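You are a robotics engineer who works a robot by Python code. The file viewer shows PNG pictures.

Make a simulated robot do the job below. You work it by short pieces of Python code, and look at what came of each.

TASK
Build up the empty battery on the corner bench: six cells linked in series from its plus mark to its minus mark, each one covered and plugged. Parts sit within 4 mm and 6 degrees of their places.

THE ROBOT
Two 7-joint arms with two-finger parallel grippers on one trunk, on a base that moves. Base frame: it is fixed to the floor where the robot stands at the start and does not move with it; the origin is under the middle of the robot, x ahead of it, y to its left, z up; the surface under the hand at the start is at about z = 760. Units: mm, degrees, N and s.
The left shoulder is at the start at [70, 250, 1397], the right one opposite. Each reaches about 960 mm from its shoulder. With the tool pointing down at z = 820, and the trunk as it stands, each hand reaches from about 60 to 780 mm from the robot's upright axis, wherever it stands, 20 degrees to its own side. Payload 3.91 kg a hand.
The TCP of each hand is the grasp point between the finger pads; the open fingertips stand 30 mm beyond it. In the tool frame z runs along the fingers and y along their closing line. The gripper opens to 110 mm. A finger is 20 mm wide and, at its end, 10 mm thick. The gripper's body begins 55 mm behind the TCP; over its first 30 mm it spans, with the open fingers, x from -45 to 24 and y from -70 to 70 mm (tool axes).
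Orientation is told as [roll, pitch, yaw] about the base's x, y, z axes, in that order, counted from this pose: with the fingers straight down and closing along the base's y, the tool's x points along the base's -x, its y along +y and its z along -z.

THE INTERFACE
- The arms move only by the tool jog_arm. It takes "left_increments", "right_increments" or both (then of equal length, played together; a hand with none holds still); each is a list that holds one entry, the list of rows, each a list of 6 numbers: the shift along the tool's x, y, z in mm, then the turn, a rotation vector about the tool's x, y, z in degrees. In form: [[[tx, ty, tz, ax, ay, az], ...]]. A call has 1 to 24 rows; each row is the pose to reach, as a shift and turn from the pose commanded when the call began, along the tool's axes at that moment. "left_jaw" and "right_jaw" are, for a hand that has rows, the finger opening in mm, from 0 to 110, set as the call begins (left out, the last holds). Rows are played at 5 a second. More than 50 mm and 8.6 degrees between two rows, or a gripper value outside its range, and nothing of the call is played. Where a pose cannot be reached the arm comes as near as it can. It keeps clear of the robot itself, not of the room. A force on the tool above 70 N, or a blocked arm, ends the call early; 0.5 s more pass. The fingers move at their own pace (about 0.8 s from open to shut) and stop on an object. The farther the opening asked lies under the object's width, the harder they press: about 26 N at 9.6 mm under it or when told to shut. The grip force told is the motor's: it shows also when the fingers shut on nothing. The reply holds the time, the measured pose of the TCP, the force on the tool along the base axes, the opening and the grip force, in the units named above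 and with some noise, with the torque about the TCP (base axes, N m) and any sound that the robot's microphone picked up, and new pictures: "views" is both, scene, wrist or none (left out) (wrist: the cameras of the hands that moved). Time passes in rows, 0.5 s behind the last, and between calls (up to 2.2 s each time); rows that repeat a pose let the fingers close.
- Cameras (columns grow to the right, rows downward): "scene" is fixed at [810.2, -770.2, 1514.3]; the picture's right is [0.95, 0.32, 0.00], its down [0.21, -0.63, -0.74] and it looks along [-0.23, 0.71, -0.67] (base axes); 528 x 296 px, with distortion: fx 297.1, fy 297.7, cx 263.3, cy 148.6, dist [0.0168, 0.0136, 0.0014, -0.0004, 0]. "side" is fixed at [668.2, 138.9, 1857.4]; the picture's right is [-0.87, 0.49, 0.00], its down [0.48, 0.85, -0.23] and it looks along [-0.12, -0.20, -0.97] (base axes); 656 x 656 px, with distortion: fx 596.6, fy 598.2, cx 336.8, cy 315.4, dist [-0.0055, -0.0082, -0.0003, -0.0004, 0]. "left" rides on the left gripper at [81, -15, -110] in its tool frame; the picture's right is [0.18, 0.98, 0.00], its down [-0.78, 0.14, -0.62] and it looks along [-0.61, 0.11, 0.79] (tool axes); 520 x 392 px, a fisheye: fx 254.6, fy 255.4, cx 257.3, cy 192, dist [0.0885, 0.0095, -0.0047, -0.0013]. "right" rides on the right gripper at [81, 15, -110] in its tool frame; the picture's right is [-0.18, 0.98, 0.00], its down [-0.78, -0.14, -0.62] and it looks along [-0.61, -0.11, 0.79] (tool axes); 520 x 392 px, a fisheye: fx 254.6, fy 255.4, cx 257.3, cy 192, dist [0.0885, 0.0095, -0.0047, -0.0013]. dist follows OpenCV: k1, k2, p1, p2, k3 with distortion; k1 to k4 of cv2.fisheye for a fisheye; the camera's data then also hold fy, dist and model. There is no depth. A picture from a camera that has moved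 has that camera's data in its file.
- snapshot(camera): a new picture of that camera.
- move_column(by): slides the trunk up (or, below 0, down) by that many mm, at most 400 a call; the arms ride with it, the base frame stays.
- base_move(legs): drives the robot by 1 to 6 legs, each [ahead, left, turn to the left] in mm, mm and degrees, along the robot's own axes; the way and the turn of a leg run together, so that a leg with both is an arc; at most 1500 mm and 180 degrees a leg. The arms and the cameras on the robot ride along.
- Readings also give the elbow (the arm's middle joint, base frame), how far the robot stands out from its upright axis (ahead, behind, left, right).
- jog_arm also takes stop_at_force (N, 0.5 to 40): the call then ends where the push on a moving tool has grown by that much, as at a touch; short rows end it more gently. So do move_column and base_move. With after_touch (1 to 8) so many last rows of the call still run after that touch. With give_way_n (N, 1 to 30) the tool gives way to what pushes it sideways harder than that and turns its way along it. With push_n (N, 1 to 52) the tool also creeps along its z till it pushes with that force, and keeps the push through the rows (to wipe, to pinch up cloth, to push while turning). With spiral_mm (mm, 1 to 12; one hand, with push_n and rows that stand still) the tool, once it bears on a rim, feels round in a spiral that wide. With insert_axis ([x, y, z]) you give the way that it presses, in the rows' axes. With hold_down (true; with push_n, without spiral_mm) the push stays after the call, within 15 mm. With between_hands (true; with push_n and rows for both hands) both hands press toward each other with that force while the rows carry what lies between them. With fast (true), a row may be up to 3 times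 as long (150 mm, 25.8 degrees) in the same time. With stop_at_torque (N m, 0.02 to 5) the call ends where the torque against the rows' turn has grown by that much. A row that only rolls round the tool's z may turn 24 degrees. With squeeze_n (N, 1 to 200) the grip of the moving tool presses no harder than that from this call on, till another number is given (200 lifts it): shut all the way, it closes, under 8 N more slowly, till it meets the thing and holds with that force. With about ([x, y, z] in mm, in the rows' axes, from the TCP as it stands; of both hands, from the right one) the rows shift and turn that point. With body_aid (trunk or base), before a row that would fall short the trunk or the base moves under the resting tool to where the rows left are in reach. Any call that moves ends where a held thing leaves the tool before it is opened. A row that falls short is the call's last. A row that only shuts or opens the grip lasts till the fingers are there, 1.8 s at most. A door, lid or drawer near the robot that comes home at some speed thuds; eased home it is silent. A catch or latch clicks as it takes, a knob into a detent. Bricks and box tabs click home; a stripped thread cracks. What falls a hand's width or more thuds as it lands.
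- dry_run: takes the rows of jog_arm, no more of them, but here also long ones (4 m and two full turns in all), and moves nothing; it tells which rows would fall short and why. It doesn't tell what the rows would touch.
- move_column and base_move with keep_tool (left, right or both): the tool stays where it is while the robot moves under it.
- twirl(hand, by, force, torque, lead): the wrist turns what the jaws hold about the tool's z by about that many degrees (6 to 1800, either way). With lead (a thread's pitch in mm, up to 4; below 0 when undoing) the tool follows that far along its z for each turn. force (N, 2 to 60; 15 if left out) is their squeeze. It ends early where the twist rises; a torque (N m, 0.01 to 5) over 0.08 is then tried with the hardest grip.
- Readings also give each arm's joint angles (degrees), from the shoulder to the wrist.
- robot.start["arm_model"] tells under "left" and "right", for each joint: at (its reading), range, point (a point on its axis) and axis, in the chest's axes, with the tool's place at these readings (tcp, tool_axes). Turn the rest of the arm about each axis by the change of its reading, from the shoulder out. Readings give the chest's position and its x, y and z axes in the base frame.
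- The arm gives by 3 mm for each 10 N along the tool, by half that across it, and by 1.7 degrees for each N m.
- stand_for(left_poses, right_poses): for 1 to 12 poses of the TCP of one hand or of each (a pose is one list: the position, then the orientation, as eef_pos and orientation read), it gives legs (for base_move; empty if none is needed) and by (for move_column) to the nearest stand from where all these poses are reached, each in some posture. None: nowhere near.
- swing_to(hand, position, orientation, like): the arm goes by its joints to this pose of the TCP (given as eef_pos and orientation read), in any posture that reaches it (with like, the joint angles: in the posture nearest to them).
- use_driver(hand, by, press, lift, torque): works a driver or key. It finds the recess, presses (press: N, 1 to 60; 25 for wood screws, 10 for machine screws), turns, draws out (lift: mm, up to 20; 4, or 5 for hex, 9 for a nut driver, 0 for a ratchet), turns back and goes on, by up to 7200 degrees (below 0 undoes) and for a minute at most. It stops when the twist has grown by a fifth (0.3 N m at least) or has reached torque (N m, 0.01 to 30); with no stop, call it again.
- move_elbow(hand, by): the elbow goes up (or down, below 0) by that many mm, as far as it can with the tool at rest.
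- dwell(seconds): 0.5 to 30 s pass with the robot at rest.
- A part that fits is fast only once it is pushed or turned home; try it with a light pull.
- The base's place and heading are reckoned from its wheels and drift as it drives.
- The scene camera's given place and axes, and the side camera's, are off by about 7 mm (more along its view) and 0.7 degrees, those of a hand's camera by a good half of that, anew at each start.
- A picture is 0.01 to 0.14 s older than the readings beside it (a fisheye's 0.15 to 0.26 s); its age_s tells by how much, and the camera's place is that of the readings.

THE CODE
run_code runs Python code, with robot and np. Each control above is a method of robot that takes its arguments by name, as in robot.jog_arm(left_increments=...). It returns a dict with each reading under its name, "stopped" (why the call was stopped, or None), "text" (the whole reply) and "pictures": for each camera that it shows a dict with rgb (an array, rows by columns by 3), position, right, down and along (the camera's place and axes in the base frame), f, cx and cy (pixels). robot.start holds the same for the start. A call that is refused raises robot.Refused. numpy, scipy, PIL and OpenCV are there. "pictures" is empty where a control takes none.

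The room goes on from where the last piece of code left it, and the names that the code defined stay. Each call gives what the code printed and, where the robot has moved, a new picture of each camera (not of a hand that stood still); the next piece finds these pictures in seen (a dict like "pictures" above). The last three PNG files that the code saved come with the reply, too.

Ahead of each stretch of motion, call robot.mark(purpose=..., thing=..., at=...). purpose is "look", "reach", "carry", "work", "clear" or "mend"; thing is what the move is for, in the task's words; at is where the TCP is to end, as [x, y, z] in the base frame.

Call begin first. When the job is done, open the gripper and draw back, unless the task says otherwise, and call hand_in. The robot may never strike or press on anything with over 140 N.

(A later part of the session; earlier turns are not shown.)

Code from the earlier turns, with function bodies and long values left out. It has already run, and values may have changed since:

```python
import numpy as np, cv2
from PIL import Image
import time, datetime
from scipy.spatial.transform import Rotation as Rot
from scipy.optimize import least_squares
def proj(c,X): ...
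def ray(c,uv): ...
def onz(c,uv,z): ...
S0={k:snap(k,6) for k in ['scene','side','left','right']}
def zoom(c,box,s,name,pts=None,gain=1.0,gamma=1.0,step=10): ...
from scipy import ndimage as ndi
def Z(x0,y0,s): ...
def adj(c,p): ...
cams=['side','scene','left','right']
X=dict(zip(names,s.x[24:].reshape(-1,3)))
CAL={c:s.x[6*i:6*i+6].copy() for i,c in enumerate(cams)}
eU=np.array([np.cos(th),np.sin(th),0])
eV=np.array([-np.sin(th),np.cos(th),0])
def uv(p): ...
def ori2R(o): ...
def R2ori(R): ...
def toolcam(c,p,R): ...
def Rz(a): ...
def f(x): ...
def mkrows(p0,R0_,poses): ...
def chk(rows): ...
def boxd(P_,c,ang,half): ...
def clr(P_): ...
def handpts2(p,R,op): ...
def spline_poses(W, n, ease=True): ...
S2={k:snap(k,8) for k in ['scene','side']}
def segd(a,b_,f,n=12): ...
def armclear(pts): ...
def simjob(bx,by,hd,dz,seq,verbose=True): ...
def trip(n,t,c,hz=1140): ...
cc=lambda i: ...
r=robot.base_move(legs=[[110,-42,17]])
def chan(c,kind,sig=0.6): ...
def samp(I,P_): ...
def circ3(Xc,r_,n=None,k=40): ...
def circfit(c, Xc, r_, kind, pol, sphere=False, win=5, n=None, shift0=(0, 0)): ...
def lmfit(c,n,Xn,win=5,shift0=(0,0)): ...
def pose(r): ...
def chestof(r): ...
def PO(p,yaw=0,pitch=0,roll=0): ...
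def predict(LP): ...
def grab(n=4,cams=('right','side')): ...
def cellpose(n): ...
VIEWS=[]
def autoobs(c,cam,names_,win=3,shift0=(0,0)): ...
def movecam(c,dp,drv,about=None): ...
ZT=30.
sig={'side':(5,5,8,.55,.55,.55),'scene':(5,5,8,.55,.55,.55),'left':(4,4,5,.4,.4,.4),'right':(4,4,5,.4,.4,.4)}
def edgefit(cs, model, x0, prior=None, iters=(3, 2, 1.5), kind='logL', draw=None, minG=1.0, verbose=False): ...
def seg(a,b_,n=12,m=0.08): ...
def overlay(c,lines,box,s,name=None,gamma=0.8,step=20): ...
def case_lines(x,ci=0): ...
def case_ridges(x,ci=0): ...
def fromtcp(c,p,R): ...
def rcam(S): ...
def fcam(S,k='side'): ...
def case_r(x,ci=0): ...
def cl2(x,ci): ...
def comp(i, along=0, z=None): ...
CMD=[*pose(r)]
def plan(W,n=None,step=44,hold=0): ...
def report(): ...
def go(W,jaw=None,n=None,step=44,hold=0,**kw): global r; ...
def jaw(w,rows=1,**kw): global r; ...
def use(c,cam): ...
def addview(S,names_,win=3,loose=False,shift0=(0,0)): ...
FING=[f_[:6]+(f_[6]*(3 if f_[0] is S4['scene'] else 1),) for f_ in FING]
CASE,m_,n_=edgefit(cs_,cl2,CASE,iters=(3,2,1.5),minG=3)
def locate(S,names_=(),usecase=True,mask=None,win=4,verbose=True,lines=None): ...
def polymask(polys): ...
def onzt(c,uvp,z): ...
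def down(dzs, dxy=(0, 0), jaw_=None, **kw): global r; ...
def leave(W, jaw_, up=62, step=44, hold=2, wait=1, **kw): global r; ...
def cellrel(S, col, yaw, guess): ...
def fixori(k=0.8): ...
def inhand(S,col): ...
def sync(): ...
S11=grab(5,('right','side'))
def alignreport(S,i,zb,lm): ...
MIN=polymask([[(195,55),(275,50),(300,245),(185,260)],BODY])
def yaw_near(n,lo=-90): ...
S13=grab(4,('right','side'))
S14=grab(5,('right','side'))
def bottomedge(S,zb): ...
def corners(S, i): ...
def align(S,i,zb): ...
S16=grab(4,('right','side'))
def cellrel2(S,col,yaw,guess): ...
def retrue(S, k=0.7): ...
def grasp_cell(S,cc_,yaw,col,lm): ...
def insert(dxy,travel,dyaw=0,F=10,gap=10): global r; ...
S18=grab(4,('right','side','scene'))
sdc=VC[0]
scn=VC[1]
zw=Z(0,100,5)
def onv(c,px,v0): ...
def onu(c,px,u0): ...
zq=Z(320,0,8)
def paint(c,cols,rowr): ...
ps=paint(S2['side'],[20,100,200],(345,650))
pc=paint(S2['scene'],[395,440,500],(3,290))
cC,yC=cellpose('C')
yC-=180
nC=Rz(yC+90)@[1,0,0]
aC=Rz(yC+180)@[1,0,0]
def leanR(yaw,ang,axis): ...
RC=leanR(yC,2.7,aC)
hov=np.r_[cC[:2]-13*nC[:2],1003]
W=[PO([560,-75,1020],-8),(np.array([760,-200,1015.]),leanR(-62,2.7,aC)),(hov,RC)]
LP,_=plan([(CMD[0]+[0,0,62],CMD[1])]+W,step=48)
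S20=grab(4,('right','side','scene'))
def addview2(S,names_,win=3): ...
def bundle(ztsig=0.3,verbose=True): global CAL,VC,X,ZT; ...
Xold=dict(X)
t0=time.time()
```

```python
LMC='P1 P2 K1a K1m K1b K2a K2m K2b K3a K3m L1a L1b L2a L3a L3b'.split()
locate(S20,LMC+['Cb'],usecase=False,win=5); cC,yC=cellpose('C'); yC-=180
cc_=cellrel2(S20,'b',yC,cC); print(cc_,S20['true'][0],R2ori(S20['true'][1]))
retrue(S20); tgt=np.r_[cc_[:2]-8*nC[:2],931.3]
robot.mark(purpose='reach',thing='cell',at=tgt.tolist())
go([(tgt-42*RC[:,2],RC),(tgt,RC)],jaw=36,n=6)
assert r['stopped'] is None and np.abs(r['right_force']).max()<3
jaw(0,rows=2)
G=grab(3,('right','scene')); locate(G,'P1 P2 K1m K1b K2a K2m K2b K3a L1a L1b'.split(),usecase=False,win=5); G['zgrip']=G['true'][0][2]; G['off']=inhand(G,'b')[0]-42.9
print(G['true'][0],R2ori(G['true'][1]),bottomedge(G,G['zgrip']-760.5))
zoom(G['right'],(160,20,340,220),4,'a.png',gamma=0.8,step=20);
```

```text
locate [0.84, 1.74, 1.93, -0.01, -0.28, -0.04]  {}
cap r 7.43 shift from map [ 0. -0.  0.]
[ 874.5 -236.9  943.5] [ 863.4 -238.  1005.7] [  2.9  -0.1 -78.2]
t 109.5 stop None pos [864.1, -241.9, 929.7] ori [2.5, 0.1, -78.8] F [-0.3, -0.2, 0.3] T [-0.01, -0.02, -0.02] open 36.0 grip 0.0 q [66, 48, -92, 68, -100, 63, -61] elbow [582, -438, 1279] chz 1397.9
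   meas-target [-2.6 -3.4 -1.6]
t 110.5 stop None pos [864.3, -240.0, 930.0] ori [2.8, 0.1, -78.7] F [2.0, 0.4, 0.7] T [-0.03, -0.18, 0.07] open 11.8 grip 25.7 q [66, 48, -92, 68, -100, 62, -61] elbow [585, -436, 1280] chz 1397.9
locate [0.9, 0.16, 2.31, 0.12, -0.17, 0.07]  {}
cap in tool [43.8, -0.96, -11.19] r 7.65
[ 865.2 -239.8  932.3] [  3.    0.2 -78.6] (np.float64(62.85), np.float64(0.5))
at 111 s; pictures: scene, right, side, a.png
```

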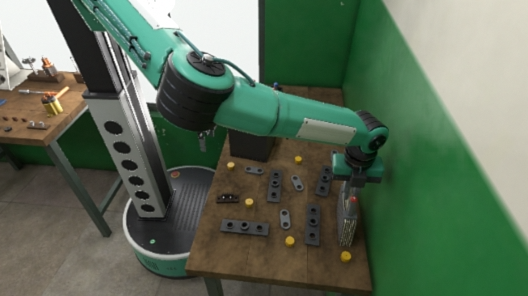

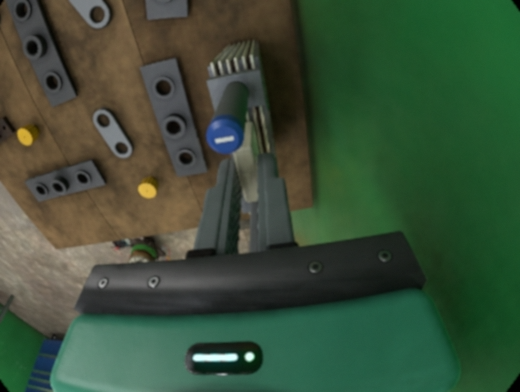

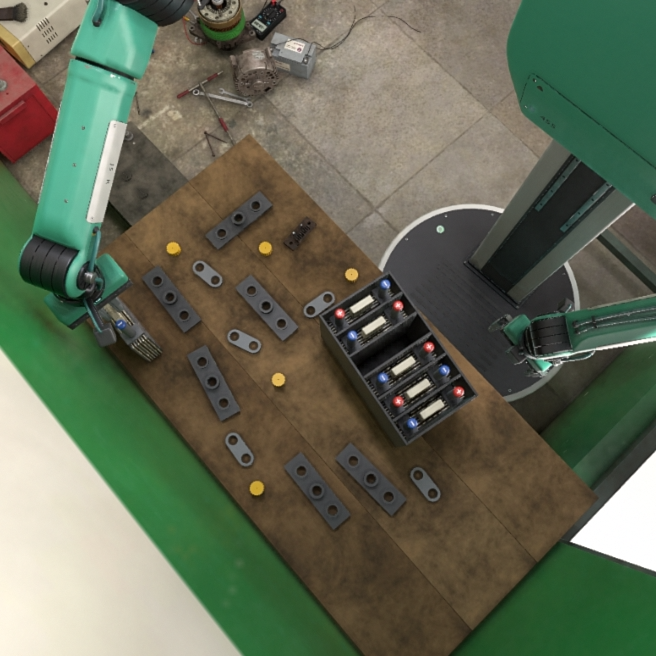

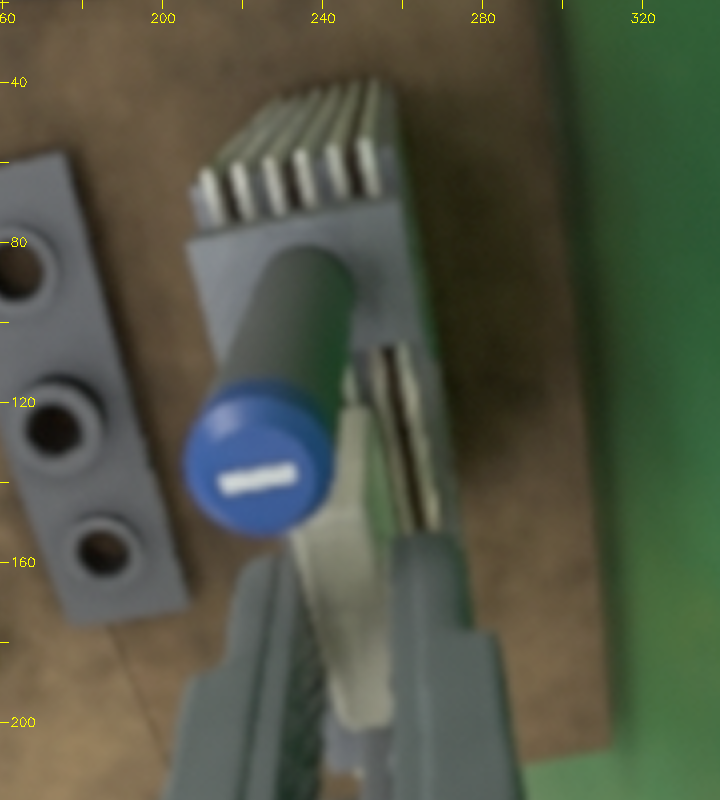

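```python
retrue(G,0.3); p_=CMD[0]
t=comp(4,G['off'],1112+G['zgrip']-931); print(t)
W=[(p_-50*RC[:,2],RC),(np.array([825,-218,1075.]),leanR(-68,2,aC)),PO([710,-105,1146],-32),PO([575,20,1151],-1),PO(t+[6,-1,30],CASE[3]),PO(t,CASE[3])]
o=predict(plan(W,hold=2,step=44)[0])
robot.mark(purpose='carry',thing='cell',at=comp(4,G['off'],938).tolist())
go(W,hold=2,step=44)
S21=grab(5,('right','side'))
dxy,dyaw=align(S21,4,G['zgrip']-760); print(dxy,dyaw); S21['zgrip']=G['zgrip']; inhand(S21,'b'); print(bottomedge(S21,G['zgrip']-760))
```

```text
[ 504.1   38.3 1113.3]
rows 19 ikerr 0.0 armclear 281 q [  79.   28.  -96.  126. -104.   87.  -68.] elbow [ 645. -304. 1328.]
t 115.5 stop None pos [504.6, 38.3, 1110.8] ori [-0.2, 0.1, 3.5] F [-0.4, 0.2, -14.7] T [0.02, 0.0, 0.02] open 11.8 grip 26.1 q [79, 28, -96, 126, -104, 87, -68] elbow [643, -305, 1332] chz 1399.1
   meas-target [ 0.5 -0.  -2.5]
locate [1.6, 1.22, 2.41, 0.21, 0.01, 0.08] (0.23, 120) {}
bottom above rim 11.3 needed shift along, across [-0.41, -1.27] true ori [0.01, 0.1, 3.58]
corners (np.float64(-18.35), np.float64(17.6), np.float64(-0.37))
[-0.3 -1.7] 0.24010931828317794
cap in tool [43.88, -0.33, -11.19] r 7.77
(np.float64(63.9), np.float64(-0.1))
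at 115 s; pictures: scene, right, side, a.png
```

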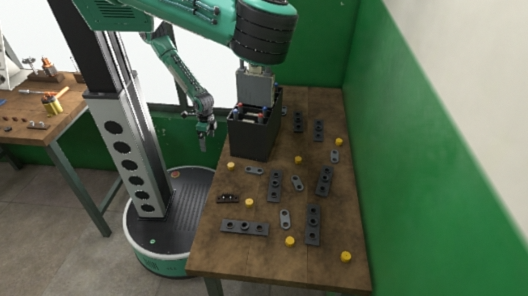

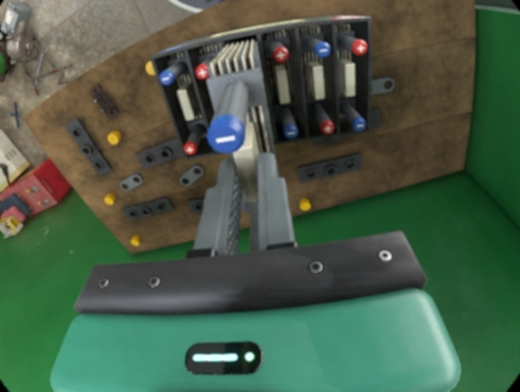

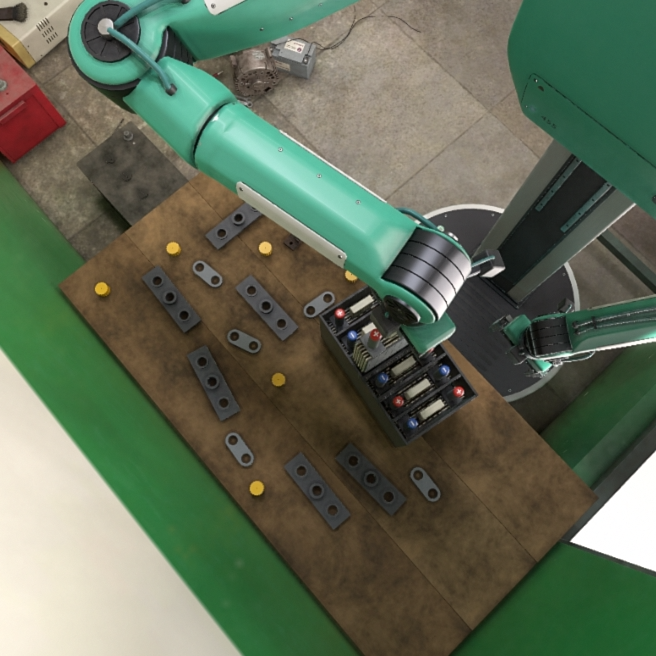

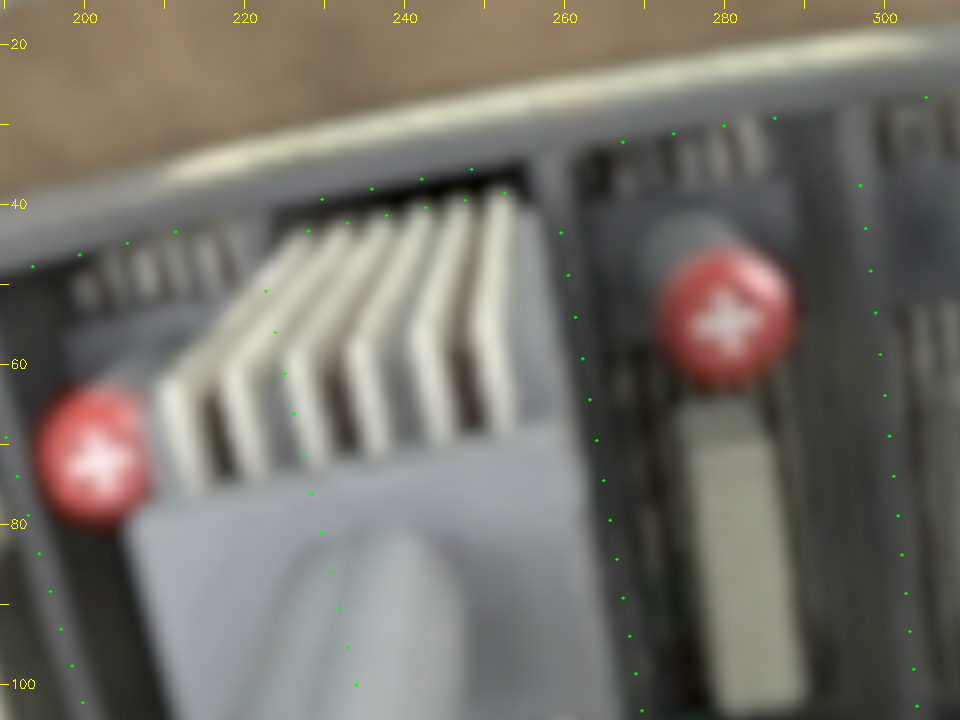

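```python
insert(np.array([-0.2,-1.5]),S21['true'][0][2]-G['zgrip']-8,0.1,gap=11)
print(pose(r)[0][2]-930.0)
S22=grab(3,('right',))
```

```text
t 122.6 stop stopped in row 9 (right hand): the force on the tool changed by as much as was asked; the commanded pose now lies on the row's line, as far along as the tool got pos [505.4, 37.1, 959.8] ori [0.2, 0.1, 3.7] F [0.7, 4.1, -13.4] T [0.2, 0.03, -0.01] open 11.8 grip 26.3 q [67, 27, -106, 115, -121, 76, -72] elbow [621, -302, 1249] chz 1396.2
   >> ["stopped in row 9 (right hand): the force on the tool changed by as much as was asked; the commanded pose now lies on the row's line, as far along as the tool got"]
29.799999999999955
at 123 s; pictures: scene, right, side
```

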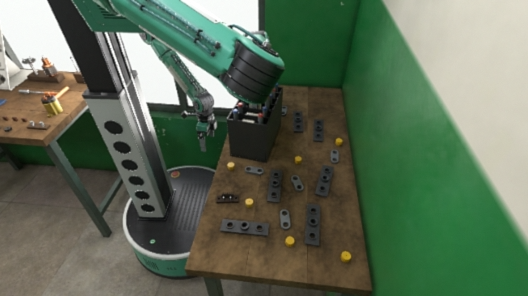

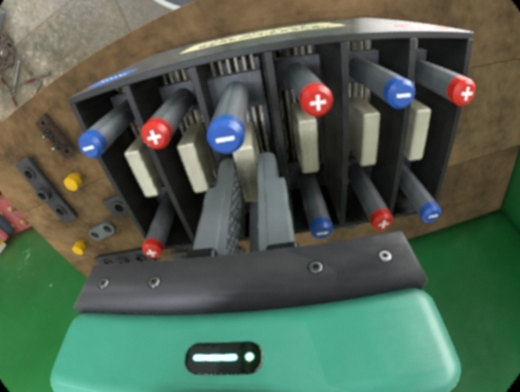

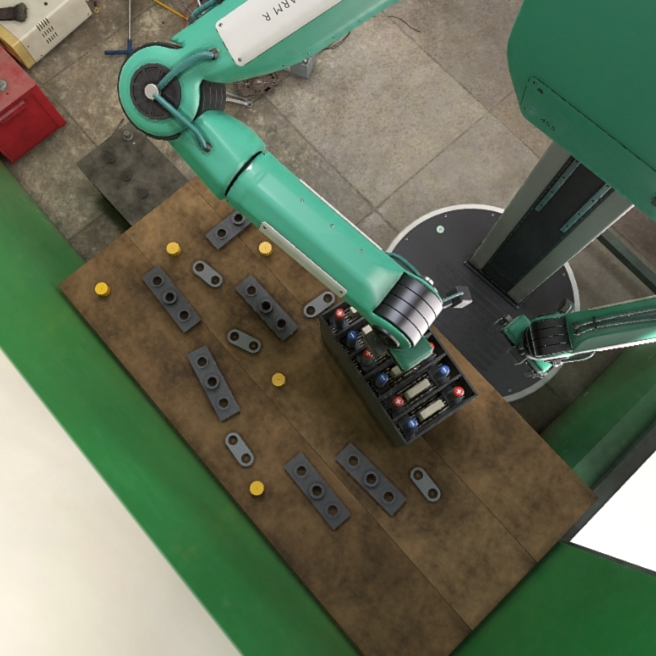

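```python
def wallprofile(S,xs,z,name='a.png'):
    TC=toolcam(rcam(S),*S['pose']); I=chan(TC,'L',0.5); ys=np.arange(-30,30,.1)
    prof=np.array([samp(I,proj(TC,np.array([[x_,y,z] for x_ in xs]))).mean() for y in ys]); return ys,prof
locate(S22,mask=MIN)
print(S22['true'][0],Rz(CASE[3]).T@(comp(4)-S22['true'][0]),corners(S22,4))
p_,R_=S22['true']; ft=[p_+np.array([[x_,y,30] for x_ in np.linspace(-10,10,9)])@R_.T for y in(-15.9,15.9)]
overlay(S22['cam'],cl2(CASE,0)+ft,(170,35,320,200),7,'a.png',gamma=0.6,step=10);
```

```text
locate [0.59, 0.57, 1.52, -0.18, 0.29, -0.03] (0.25, 102) {}
[506.   37.7 961.3] [ -2.7   0.8 -31.6] (np.float64(-16.8), np.float64(19.45), np.float64(1.33))
at 123 s; pictures: a.png
```

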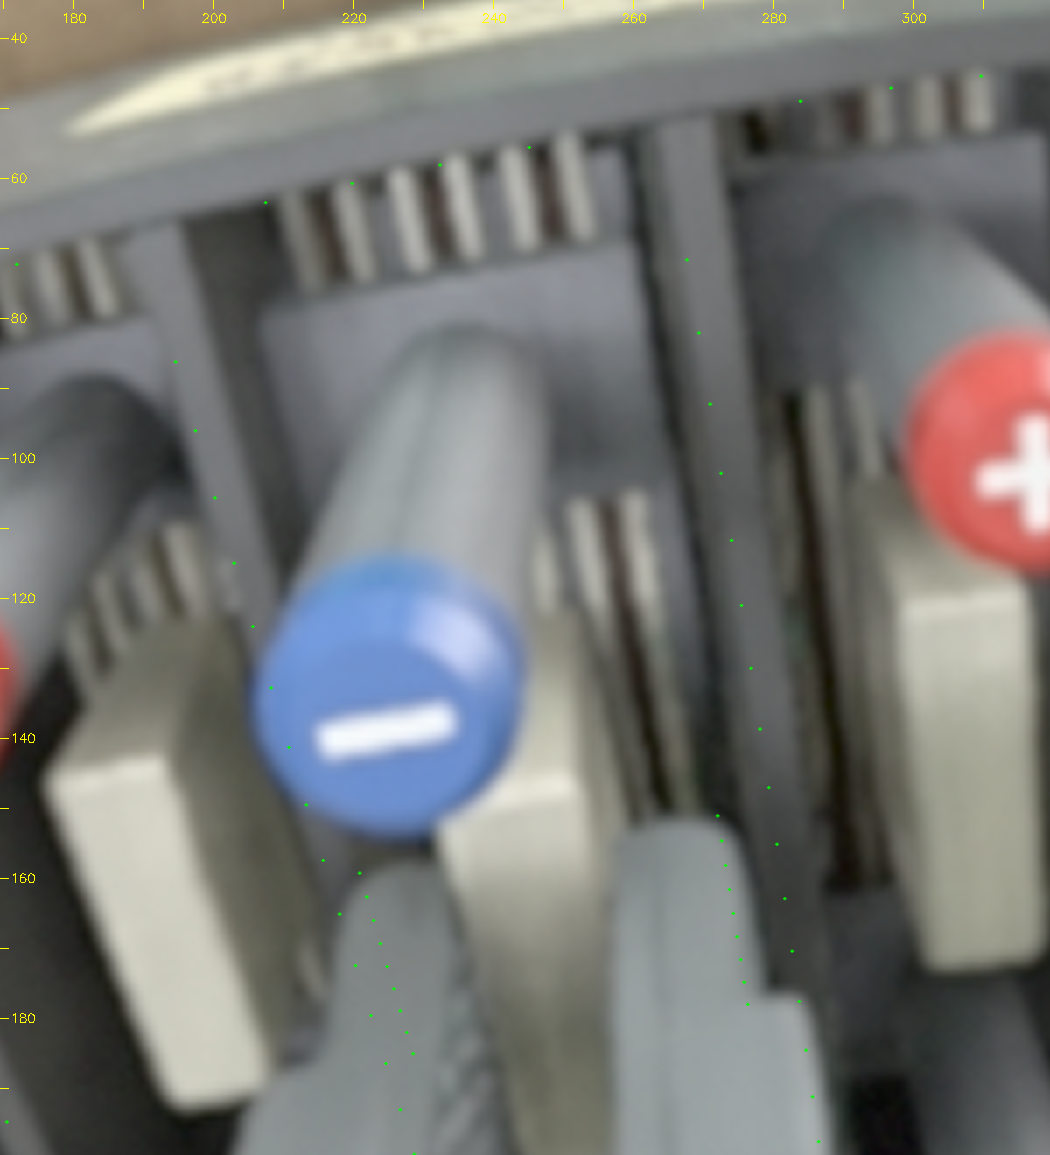

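```python
robot.mark(purpose='mend',thing='cell',at=comp(4,1,938).tolist())
d=(Rz(CASE[3])@[-1.3,2.1,0])[:2]
p,R=CMD; dzs=[-1,0,3,7,12,17]+list(np.arange(19.5,35,2.))
LP=[(p+np.array([d[0],d[1],-z]),R) for z in dzs]
r=robot.jog_arm(right_increments=[mkrows(p,R,LP)],stop_at_force=10); report(); CMD[0]=pose(r)[0].copy()
print(pose(r)[0][2]-930.0)
S23=grab(3,('right',))
```

```text
t 125.5 stop stopped in row 12 (right hand): the force on the tool changed by as much as was asked; the commanded pose now lies on the row's line, as far along as the tool got pos [504.4, 39.3, 939.0] ori [-0.4, 0.3, 3.7] F [-0.4, 1.0, -13.3] T [0.03, -0.05, 0.01] open 11.8 grip 25.8 q [66, 26, -107, 113, -122, 75, -72] elbow [618, -297, 1236] chz 1395.7
   >> ["stopped in row 12 (right hand): the force on the tool changed by as much as was asked; the commanded pose now lies on the row's line, as far along as the tool got"]
9.0
at 125 s; pictures: scene, right, side
```

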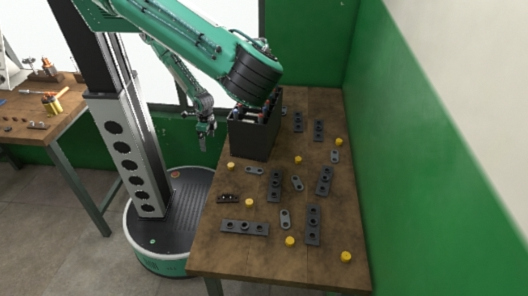

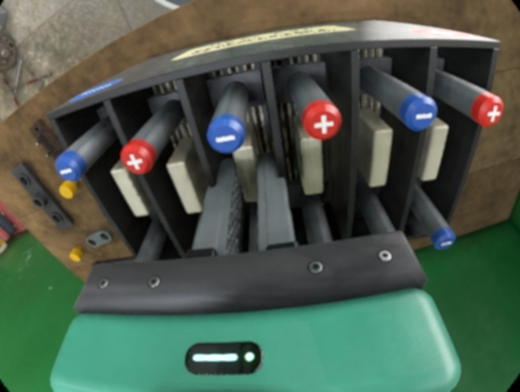

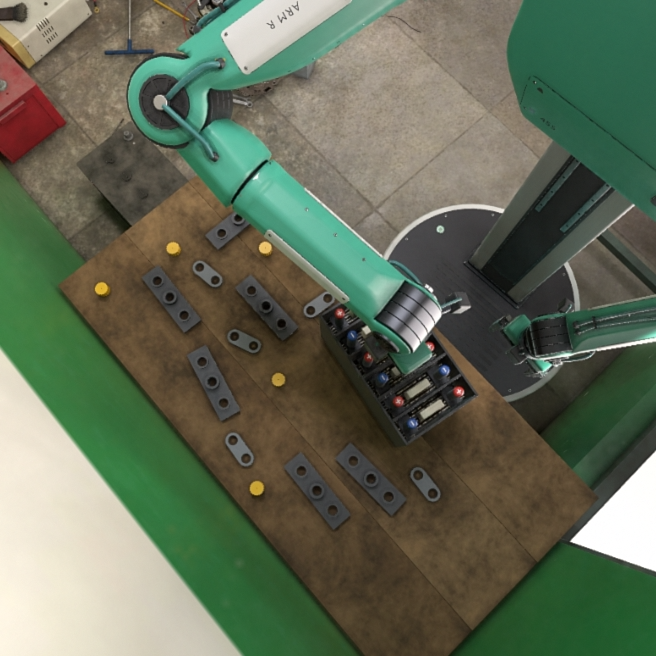

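```python
GC=G
a=zoom(GC['right'],(135,50,215,185),6,None,gamma=0.7); b_=zoom(S18['right'],(268,40,328,155),7,None,gamma=0.7); 
h=max(a.shape[0],b_.shape[0]); pad=lambda o:np.pad(o,((0,h-o.shape[0]),(0,0),(0,0)))
Image.fromarray(np.hstack([pad(a),pad(b_)])).save('a.png')
a=zoom(GC['right'],(15,150,115,210),10,None,gamma=0.7); b_=zoom(S0['left'],(30,0,130,75),10,None,gamma=0.7); Image.fromarray(np.vstack([a,b_])).save('b.png')
zoom(seen['scene'],(212,190,300,250),12,'c.png',gamma=0.7);
```

```text
at 125 s; pictures: a.png, b.png, c.png
```

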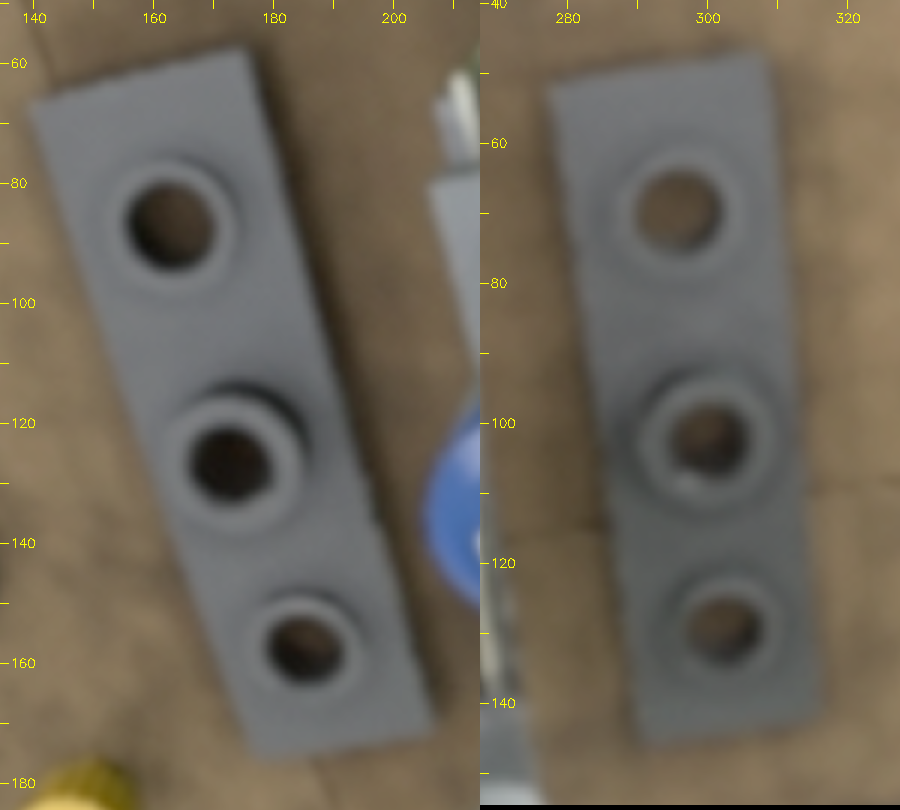

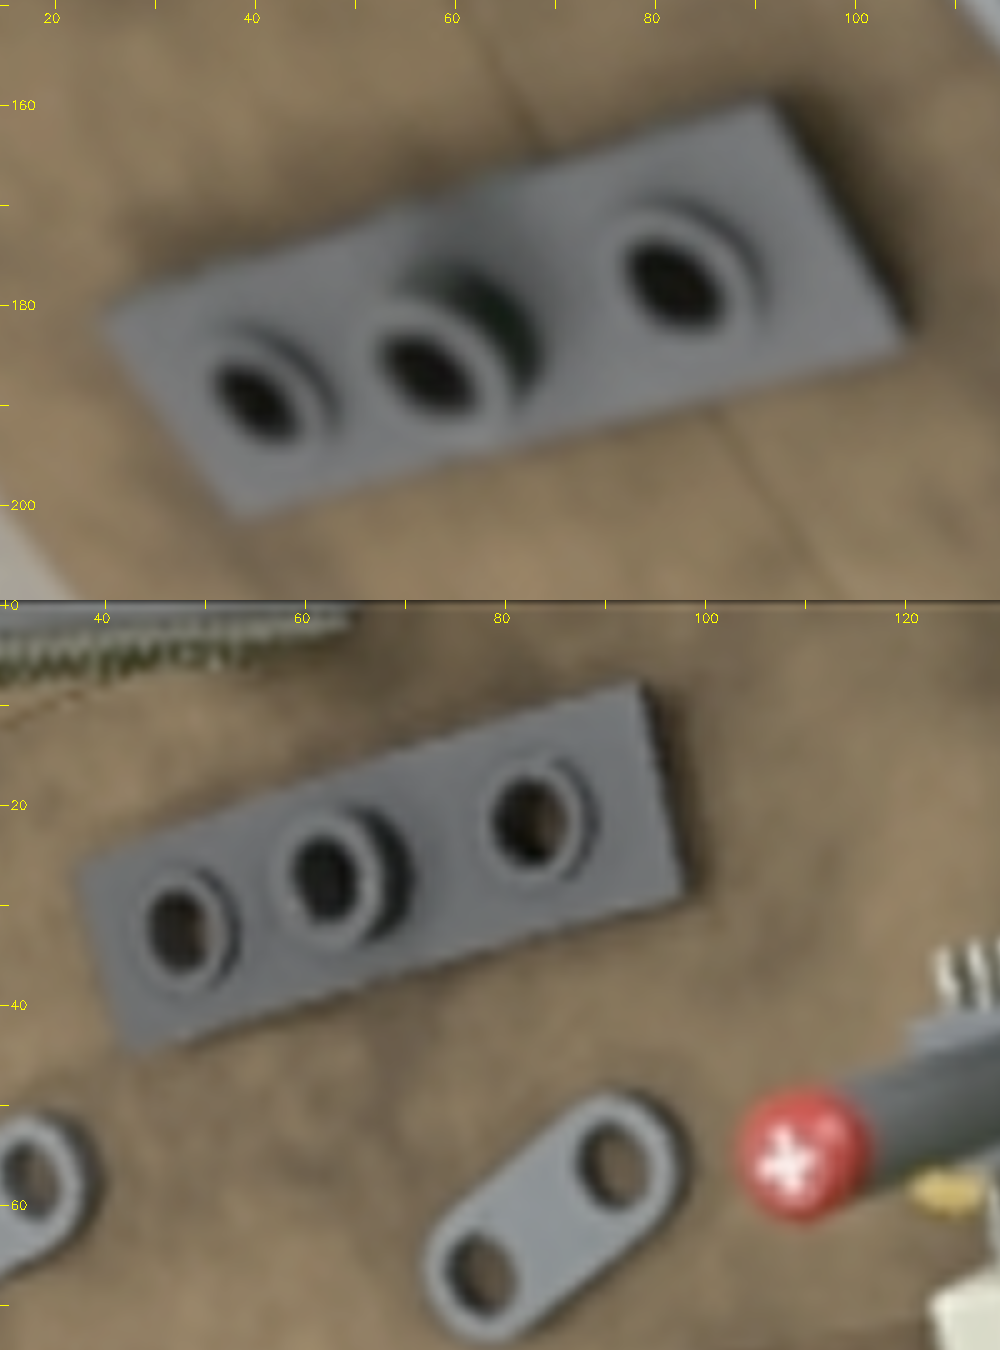

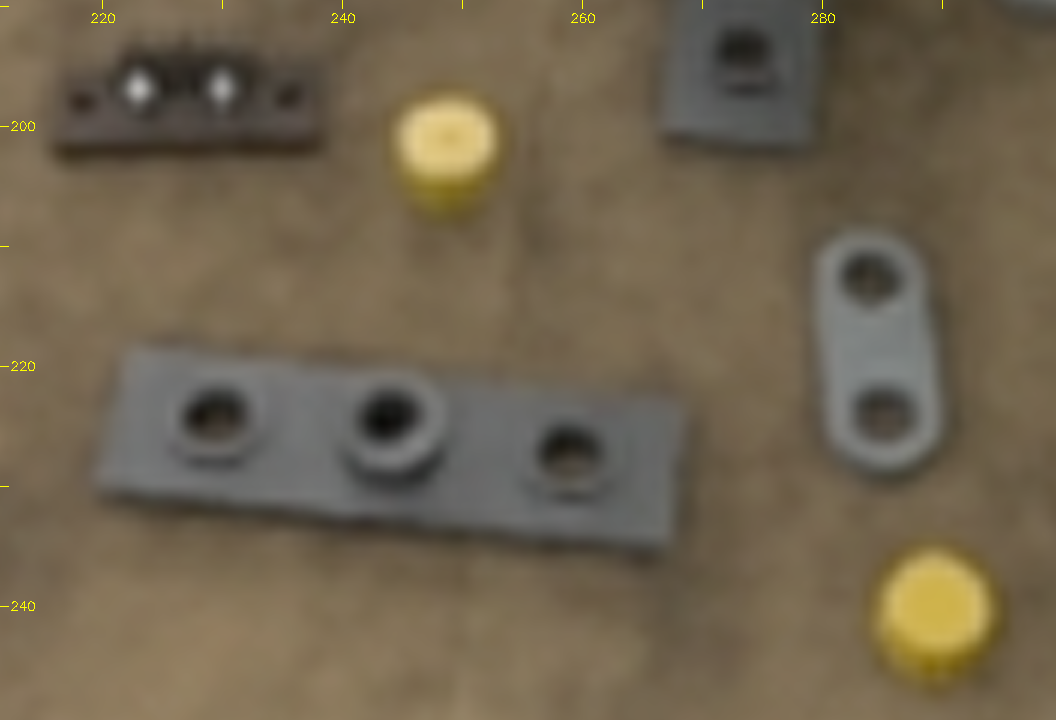

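```python
def kpose(n):
    a,b_=X[n+'a'],X[n+'b']; d=b_-a; return (a+b_)/2,np.degrees(np.arctan2(d[1],d[0]))
def arc(c0,r_,a0,a1,n=14): t=np.radians(np.linspace(a0,a1,n)); return np.array(c0)+np.c_[r_*np.cos(t),r_*np.sin(t),0*t]
def rect(hl,hw,z,n=12): return [seg([-hl,-hw,z],[hl,-hw,z],n*2),seg([hl,-hw,z],[hl,hw,z],n//2,.15),seg([hl,hw,z],[-hl,hw,z],n*2),seg([-hl,hw,z],[-hl,-hw,z],n//2,.15)]
for S in (GC,S20,S18,S16,S13): 
    pass
pairs=[(GC['cam'],'K2'),(GC['cam'],'K1'),(VC[10],'K1'),(VC[10],'K3'),(VC[9],'K2'),(VC[8],'K5'),(VC[8],'K6'),(VC[8],'K3'),(VC[0],'K1'),(VC[0],'K4'),(VC[0],'K2'),(VC[3],'K3'),(VC[3],'K5')]
def plate(x,ci):
    c0,yw=kpose(pairs[ci][1]); F=lambda P_:P_@Rz(yw).T+[c0[0],c0[1],0]
    return [(F(L),-1,'g') for L in rect(x[0],x[1],x[2])]
for pol in (-1,1):
    def plate(x,ci):
        c0,yw=kpose(pairs[ci][1]); F=lambda P_:P_@Rz(yw).T+[c0[0],c0[1],0]
        return [(F(L),pol,'g') for L in rect(x[0],x[1],x[2])]
    print(pol,edgefit([p[0] for p in pairs],plate,[68,19,772],iters=(3,2,1.5)))
def plateL(x,ci):
    c0,yw=kpose(pairs[ci][1]); F=lambda P_:P_@Rz(yw).T+[c0[0],c0[1],0]
    return [(F(L),0,'B') for L in rect(x[0],x[1],x[2])]
xk,_,_=edgefit([p[0] for p in pairs],plateL,[68,19,772],iters=(3,2,1.5)); print(np.round(xk,2).tolist())
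def neck(x,ci):
    c0,yw=kpose(pairs[ci][1]); d=pairs[ci][0]['position']-c0; a=np.degrees(np.arctan2(d[1],d[0]))
    return [(arc([c0[0],c0[1],780.8],x[0],a-55,a+55),0,'logL'),(arc([c0[0],c0[1],x[1]],x[0],a-45,a+45),0,'logL')]
pp=pairs; pairs=[pp[1],pp[7],pp[11],(VC[3],'K4'),(VC[3],'K2'),(VC[11],'K1')]
xn,_,_=edgefit([p[0] for p in pairs],neck,[13,772],iters=(1.5,1.2,1)); print(np.round(xn,2).tolist())
a=overlay(pairs[0][0],neck(xn,0),(15,150,115,210),10,gamma=0.7); pairs_=pairs; 
b_=overlay(pairs[2][0],neck(xn,2),(30,0,130,75),10,gamma=0.7); Image.fromarray(np.vstack([a,b_])).save('b.png'); pairs=pp
```

```text
numpy/_core/fromnumeric.py:3860: RuntimeWarning: Mean of empty slice.
  return _methods._mean(a, axis=axis, dtype=dtype,
numpy/_core/_methods.py:144: RuntimeWarning: invalid value encountered in scalar divide
  ret = ret.dtype.type(ret / rcount)
-1 (array([ 68.,  19., 772.]), nan, 0)
1 (array([ 69.9,  20.5, 769.3]), 0.21, 779)
[68.97, 19.65, 770.42]
[13.23, 772.2]
at 125 s; pictures: b.png
```

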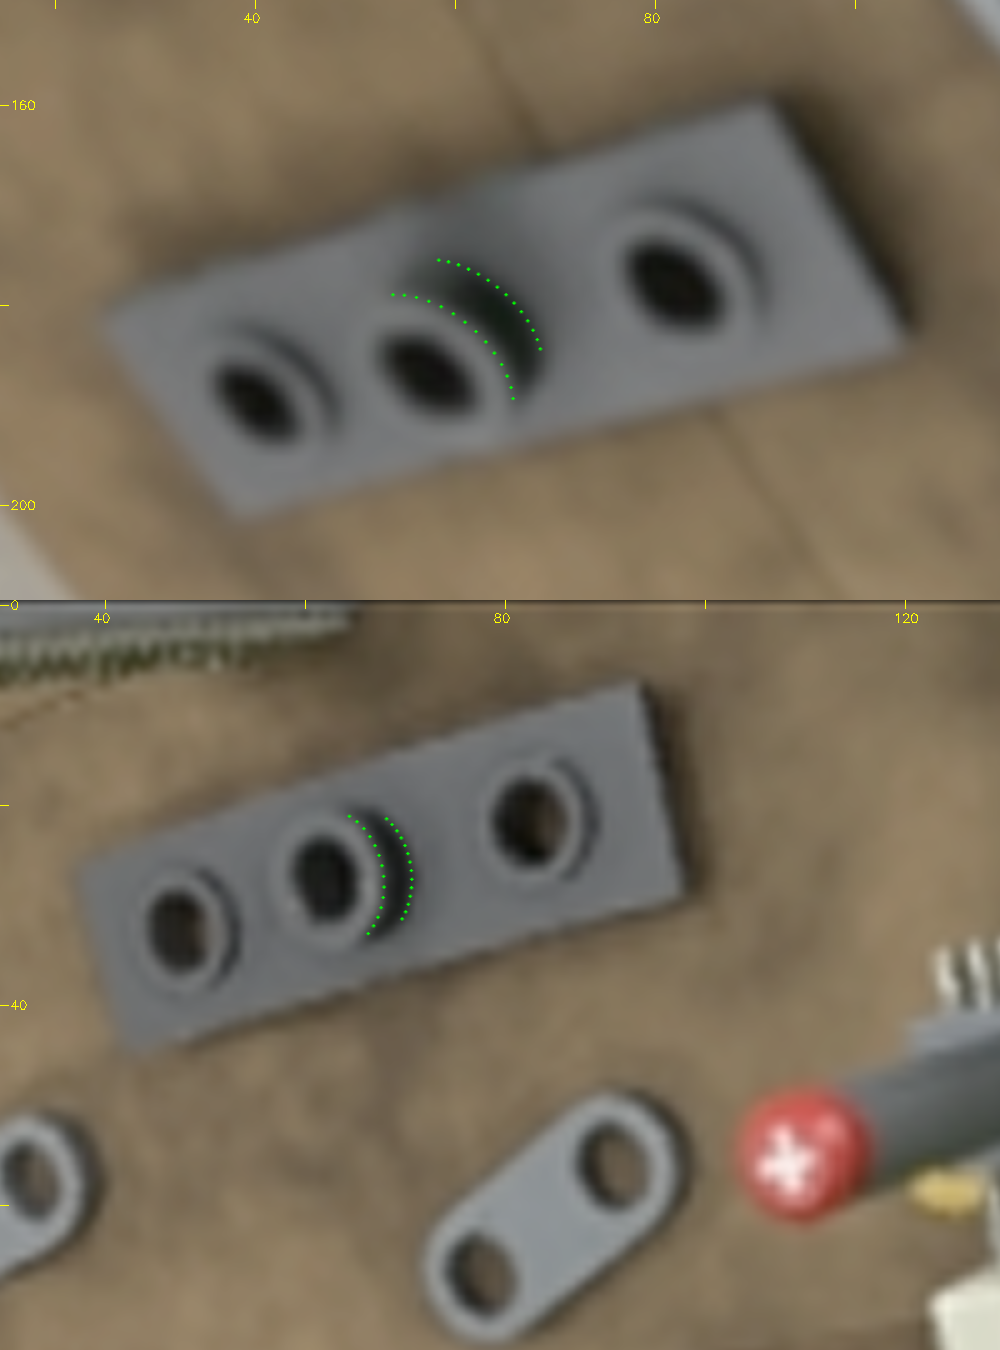

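```python
def handcloud(p,R,op,held=None):
    L=[[x,y,z] for x in(-10,10) for y in(-op/2-14,op/2+14) for z in (30,0,-30)]+[[x,y,z] for x in(-24,24) for y in(-56,-28,0,28,56) for z in(-55,-110)]+[[-47,y,z] for y in(-25,25) for z in(-55,-110)]
    L+=[[90+a,15+b_,-120+c] for a in(-22,22) for b_ in(-20,20) for c in(-22,22)]+[[56*np.cos(t),56*np.sin(t),z] for t in np.arange(0,6.28,.52) for z in(-150,-190)]
    if held is not None: L+=list(held)
    return p+np.array(L,float)@R.T
def pathclear(LP,op,held=None,top=958):
    dc=[boxd(handcloud(p,R,op,held),[CASE[0],CASE[1],(760+top)/2],CASE[3],[69,123,(top-760)/2]).min() for p,R in LP]
    dw=[865-uv(handcloud(p,R,op,held))[:,0].max() for p,R in LP]
    print('case clearance',np.round(dc).astype(int).tolist(),'wall',round(min(dw)))
def tyaw(n,lo=-90): c_,y=kpose(n); return c_,(y-90-lo)%180+lo
cK,yK=tyaw('K3'); print(cK,yK)
robot.mark(purpose='clear',thing='cell',at=(CMD[0]+[0,0,62]).tolist())
jaw(15.2)
W=[PO([545,-15,1018],5),PO([620,-130,985],10),PO([cK[0],cK[1],900],yK),PO([cK[0],cK[1],845],yK)]
LP,_=plan([(CMD[0]+[0,0,34],CMD[1]),(CMD[0]+[0,0,62],CMD[1])]+W,step=48); predict(LP); pathclear(LP,15)
robot.mark(purpose='reach',thing='cover',at=[cK[0],cK[1],803])
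leave(W,15.2,wait=0,step=48)
S24=grab(4,('right','side','scene'))
zoom(S24['right'],(0,0,520,270),2.4,'a.png',pts=[proj(rcam(S24),v)[0] for k,v in X.items() if k[0] in 'KLP'],gamma=0.8,step=20);
zoom(S24['side'],(310,260,490,450),5,'b.png',gamma=0.7);
```

```text
[ 640.8 -155.6  775.1] 12.337536462516127
t 126.3 stop None pos [504.6, 39.2, 939.0] ori [-0.4, 0.3, 3.7] F [0.6, -2.0, 0.1] T [0.04, -0.02, 0.01] open 14.6 grip 0.0 q [65, 26, -107, 112, -122, 75, -72] elbow [618, -297, 1236] chz 1396.2
rows 13 ikerr 0.0 armclear 72 q [  63.   48. -111.   98. -119.   54. -112.] elbow [ 573. -443. 1259.]
case clearance [-40, -14, 18, 28, 29, 23, 28, 55, 69, 54, 53, 53, 53] wall 216
t 130.1 stop None pos [639.7, -157.5, 842.7] ori [0.1, 0.2, 11.9] F [0.1, -0.6, 0.6] T [-0.02, -0.05, 0.0] open 14.8 grip 0.1 q [62, 48, -111, 98, -119, 54, -112] elbow [570, -443, 1260] chz 1398.6
   meas-target [-1.1 -1.9 -2.3]
at 130 s; pictures: scene, right, side, a.png, b.png
```

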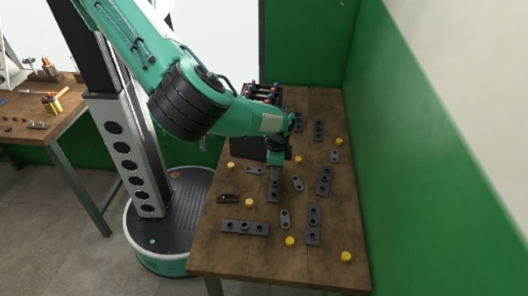

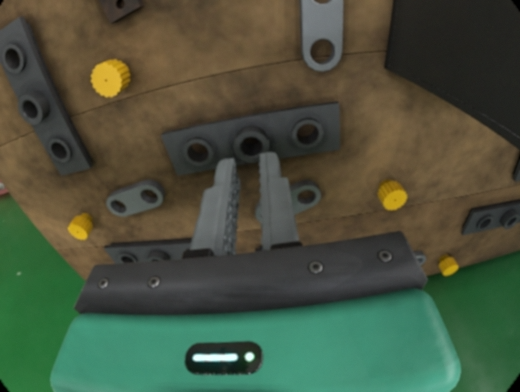

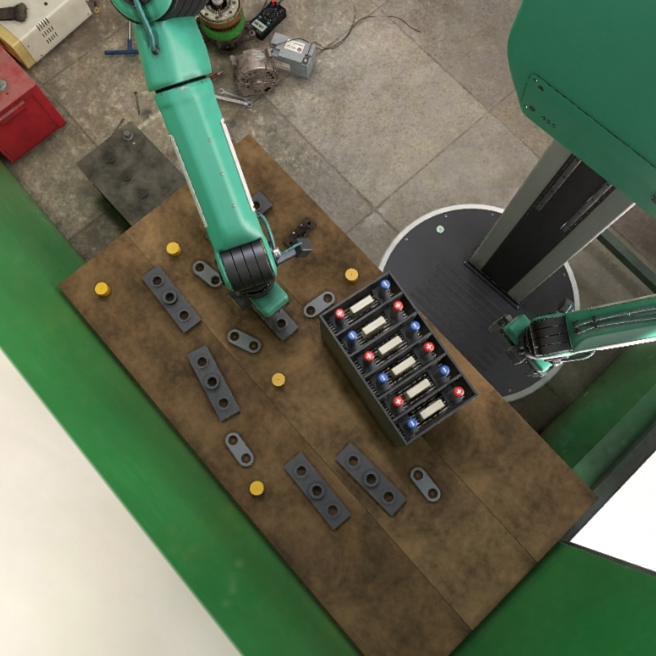

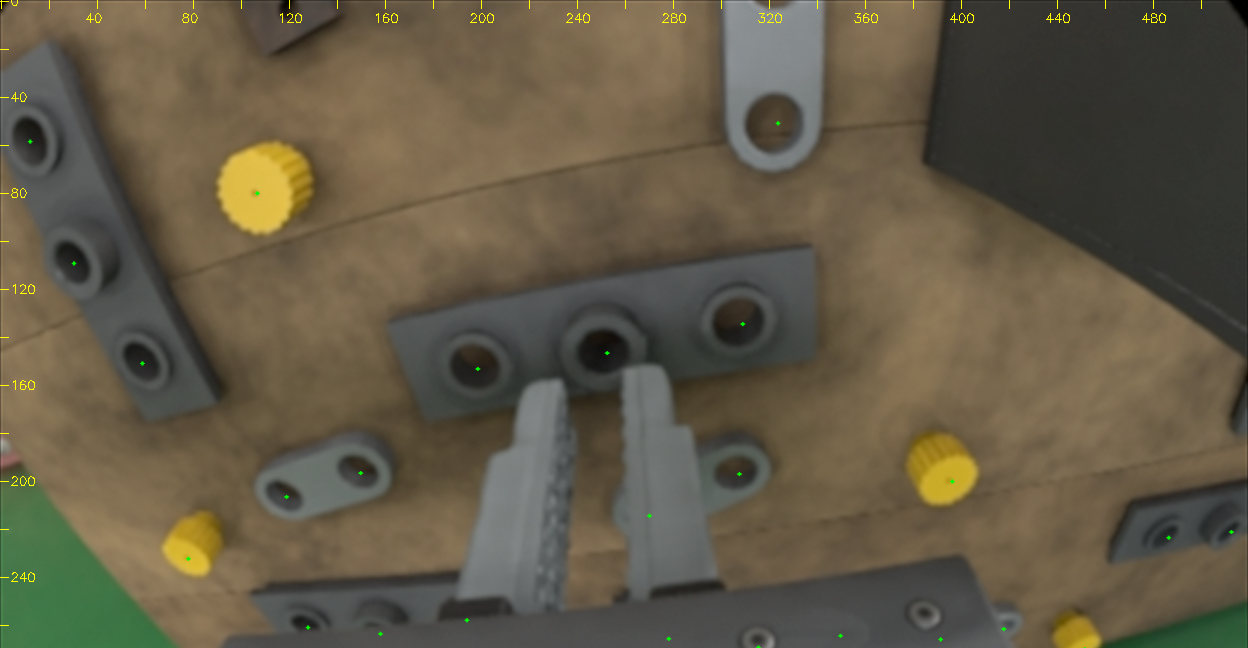

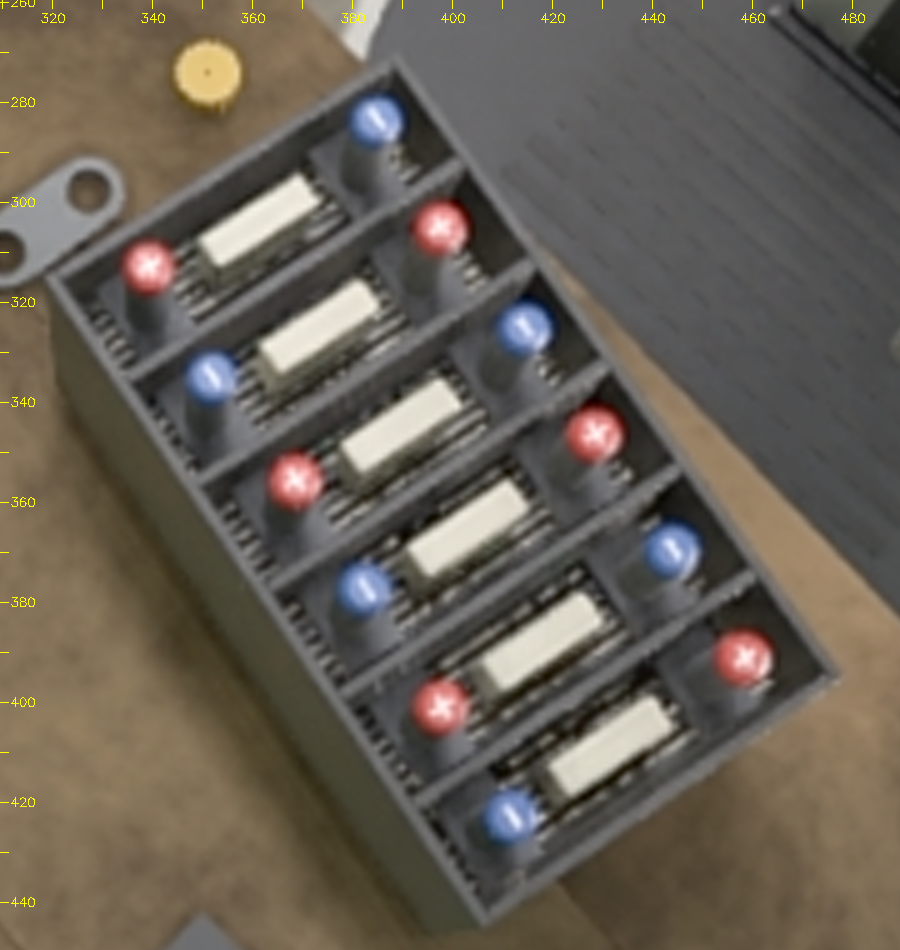

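```python
ZP=951.3
def pcol(i,near): return 'r' if (i%2==1)==near else 'b'
def posts_from_side(S,upd=True):
    c=fcam(S); out={}
    for i in range(1,7):
        for near in (True,False):
            g=comp(i,-42.9 if near else 42.9,ZP); f_=circfit(c,g,7.6,pcol(i,near),-1,True,2.5); P_=onz(c,f_[0],ZP)[0]
            out['T%d%s'%(i,'n' if near else 'f')]=P_
    for i in range(1,7): print(i,[ (Rz(CASE[3]).T@(out['T%d%s'%(i,k)]-comp(i,s_*42.9,ZP)))[:2].round(1).tolist() for k,s_ in(('n',-1),('f',1))])
    return out
xs_,m_,n_=edgefit([fcam(S24)],lambda x,ci:cl2(np.r_[x[:2],CASE[2],x[2],CASE[4:]],0),CASE[[0,1,3]],minG=3); print('case now (side)',np.round(xs_,2).tolist())
xs_,m_,n_=edgefit([fcam(S2)],lambda x,ci:cl2(np.r_[x[:2],CASE[2],x[2],CASE[4:]],0),CASE[[0,1,3]],minG=3); print('case before (side)',np.round(xs_,2).tolist(),CASE.round(2).tolist())
TP=posts_from_side(S24); X.update(TP)
def lmfit(c,n,Xn,win=5,shift0=(0,0)):
    if n[0]=='T': return circfit(c,Xn,7.6,pcol(int(n[1]),n[2]=='n'),-1,True,win,shift0=shift0)
    if n[0] in 'ABCDEF': return circfit(c,Xn,7.2,n[1],-1,True,win,shift0=shift0)
    if n[0]=='P': return circfit(c,Xn,12,'R',-1,False,win,shift0=shift0)
    if n[0] in 'LK': return circfit(c,Xn,8.3,'logL',1,False,win,shift0=shift0)
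locate(S24,'K3a K3b K1a K1m K1b L3b L1a L1b L2b P2 P4 P1 K6a'.split(),usecase=False,win=4); print(S24['true'][0],R2ori(S24['true'][1]))
for n in ('K3a','K3m','K3b'): f_=lmfit(S24['cam'],n,X[n],2); print(n,(onz(S24['cam'],f_[0],X[n][2])[0]-X[n]).round(2).tolist(),round(f_[1],2))
zoom(S24['right'],(150,85,350,190),6,'a.png',gamma=0.6,pts=proj(S24['cam'],np.array([X[n] for n in('K3a','K3m','K3b')]))); zoom(S24['right'],(75,45,145,110),10,'b.png',gamma=1);
```

```text
case now (side) [501.96, 58.36, 3.76]
case before (side) [502.05, 58.31, 3.75] [501.91, 58.11, 929.69, 3.82, 39.84, 64.09, 4.91]
1 [[2.5, -0.9], [2.4, -1.2]]
2 [[1.0, 0.3], [1.2, 0.4]]
3 [[-0.1, -2.0], [0.1, -1.9]]
4 [[-1.4, -1.2], [-0.9, -1.2]]
5 [[2.2, -2.2], [2.3, -2.2]]
6 [[-1.2, -2.1], [-0.8, -2.2]]
locate [0.07, 1.21, 0.65, 0.0, 0.09, 0.05]  {}
[ 639.8 -156.3  843.4] [ 0.1  0.3 12. ]
K3a [-0.34, 0.15, 0.0] 8.06
K3m [-0.02, 0.06, 0.0] 7.65
K3b [-0.29, -0.11, 0.0] 8.11
at 130 s; pictures: a.png, b.png
```

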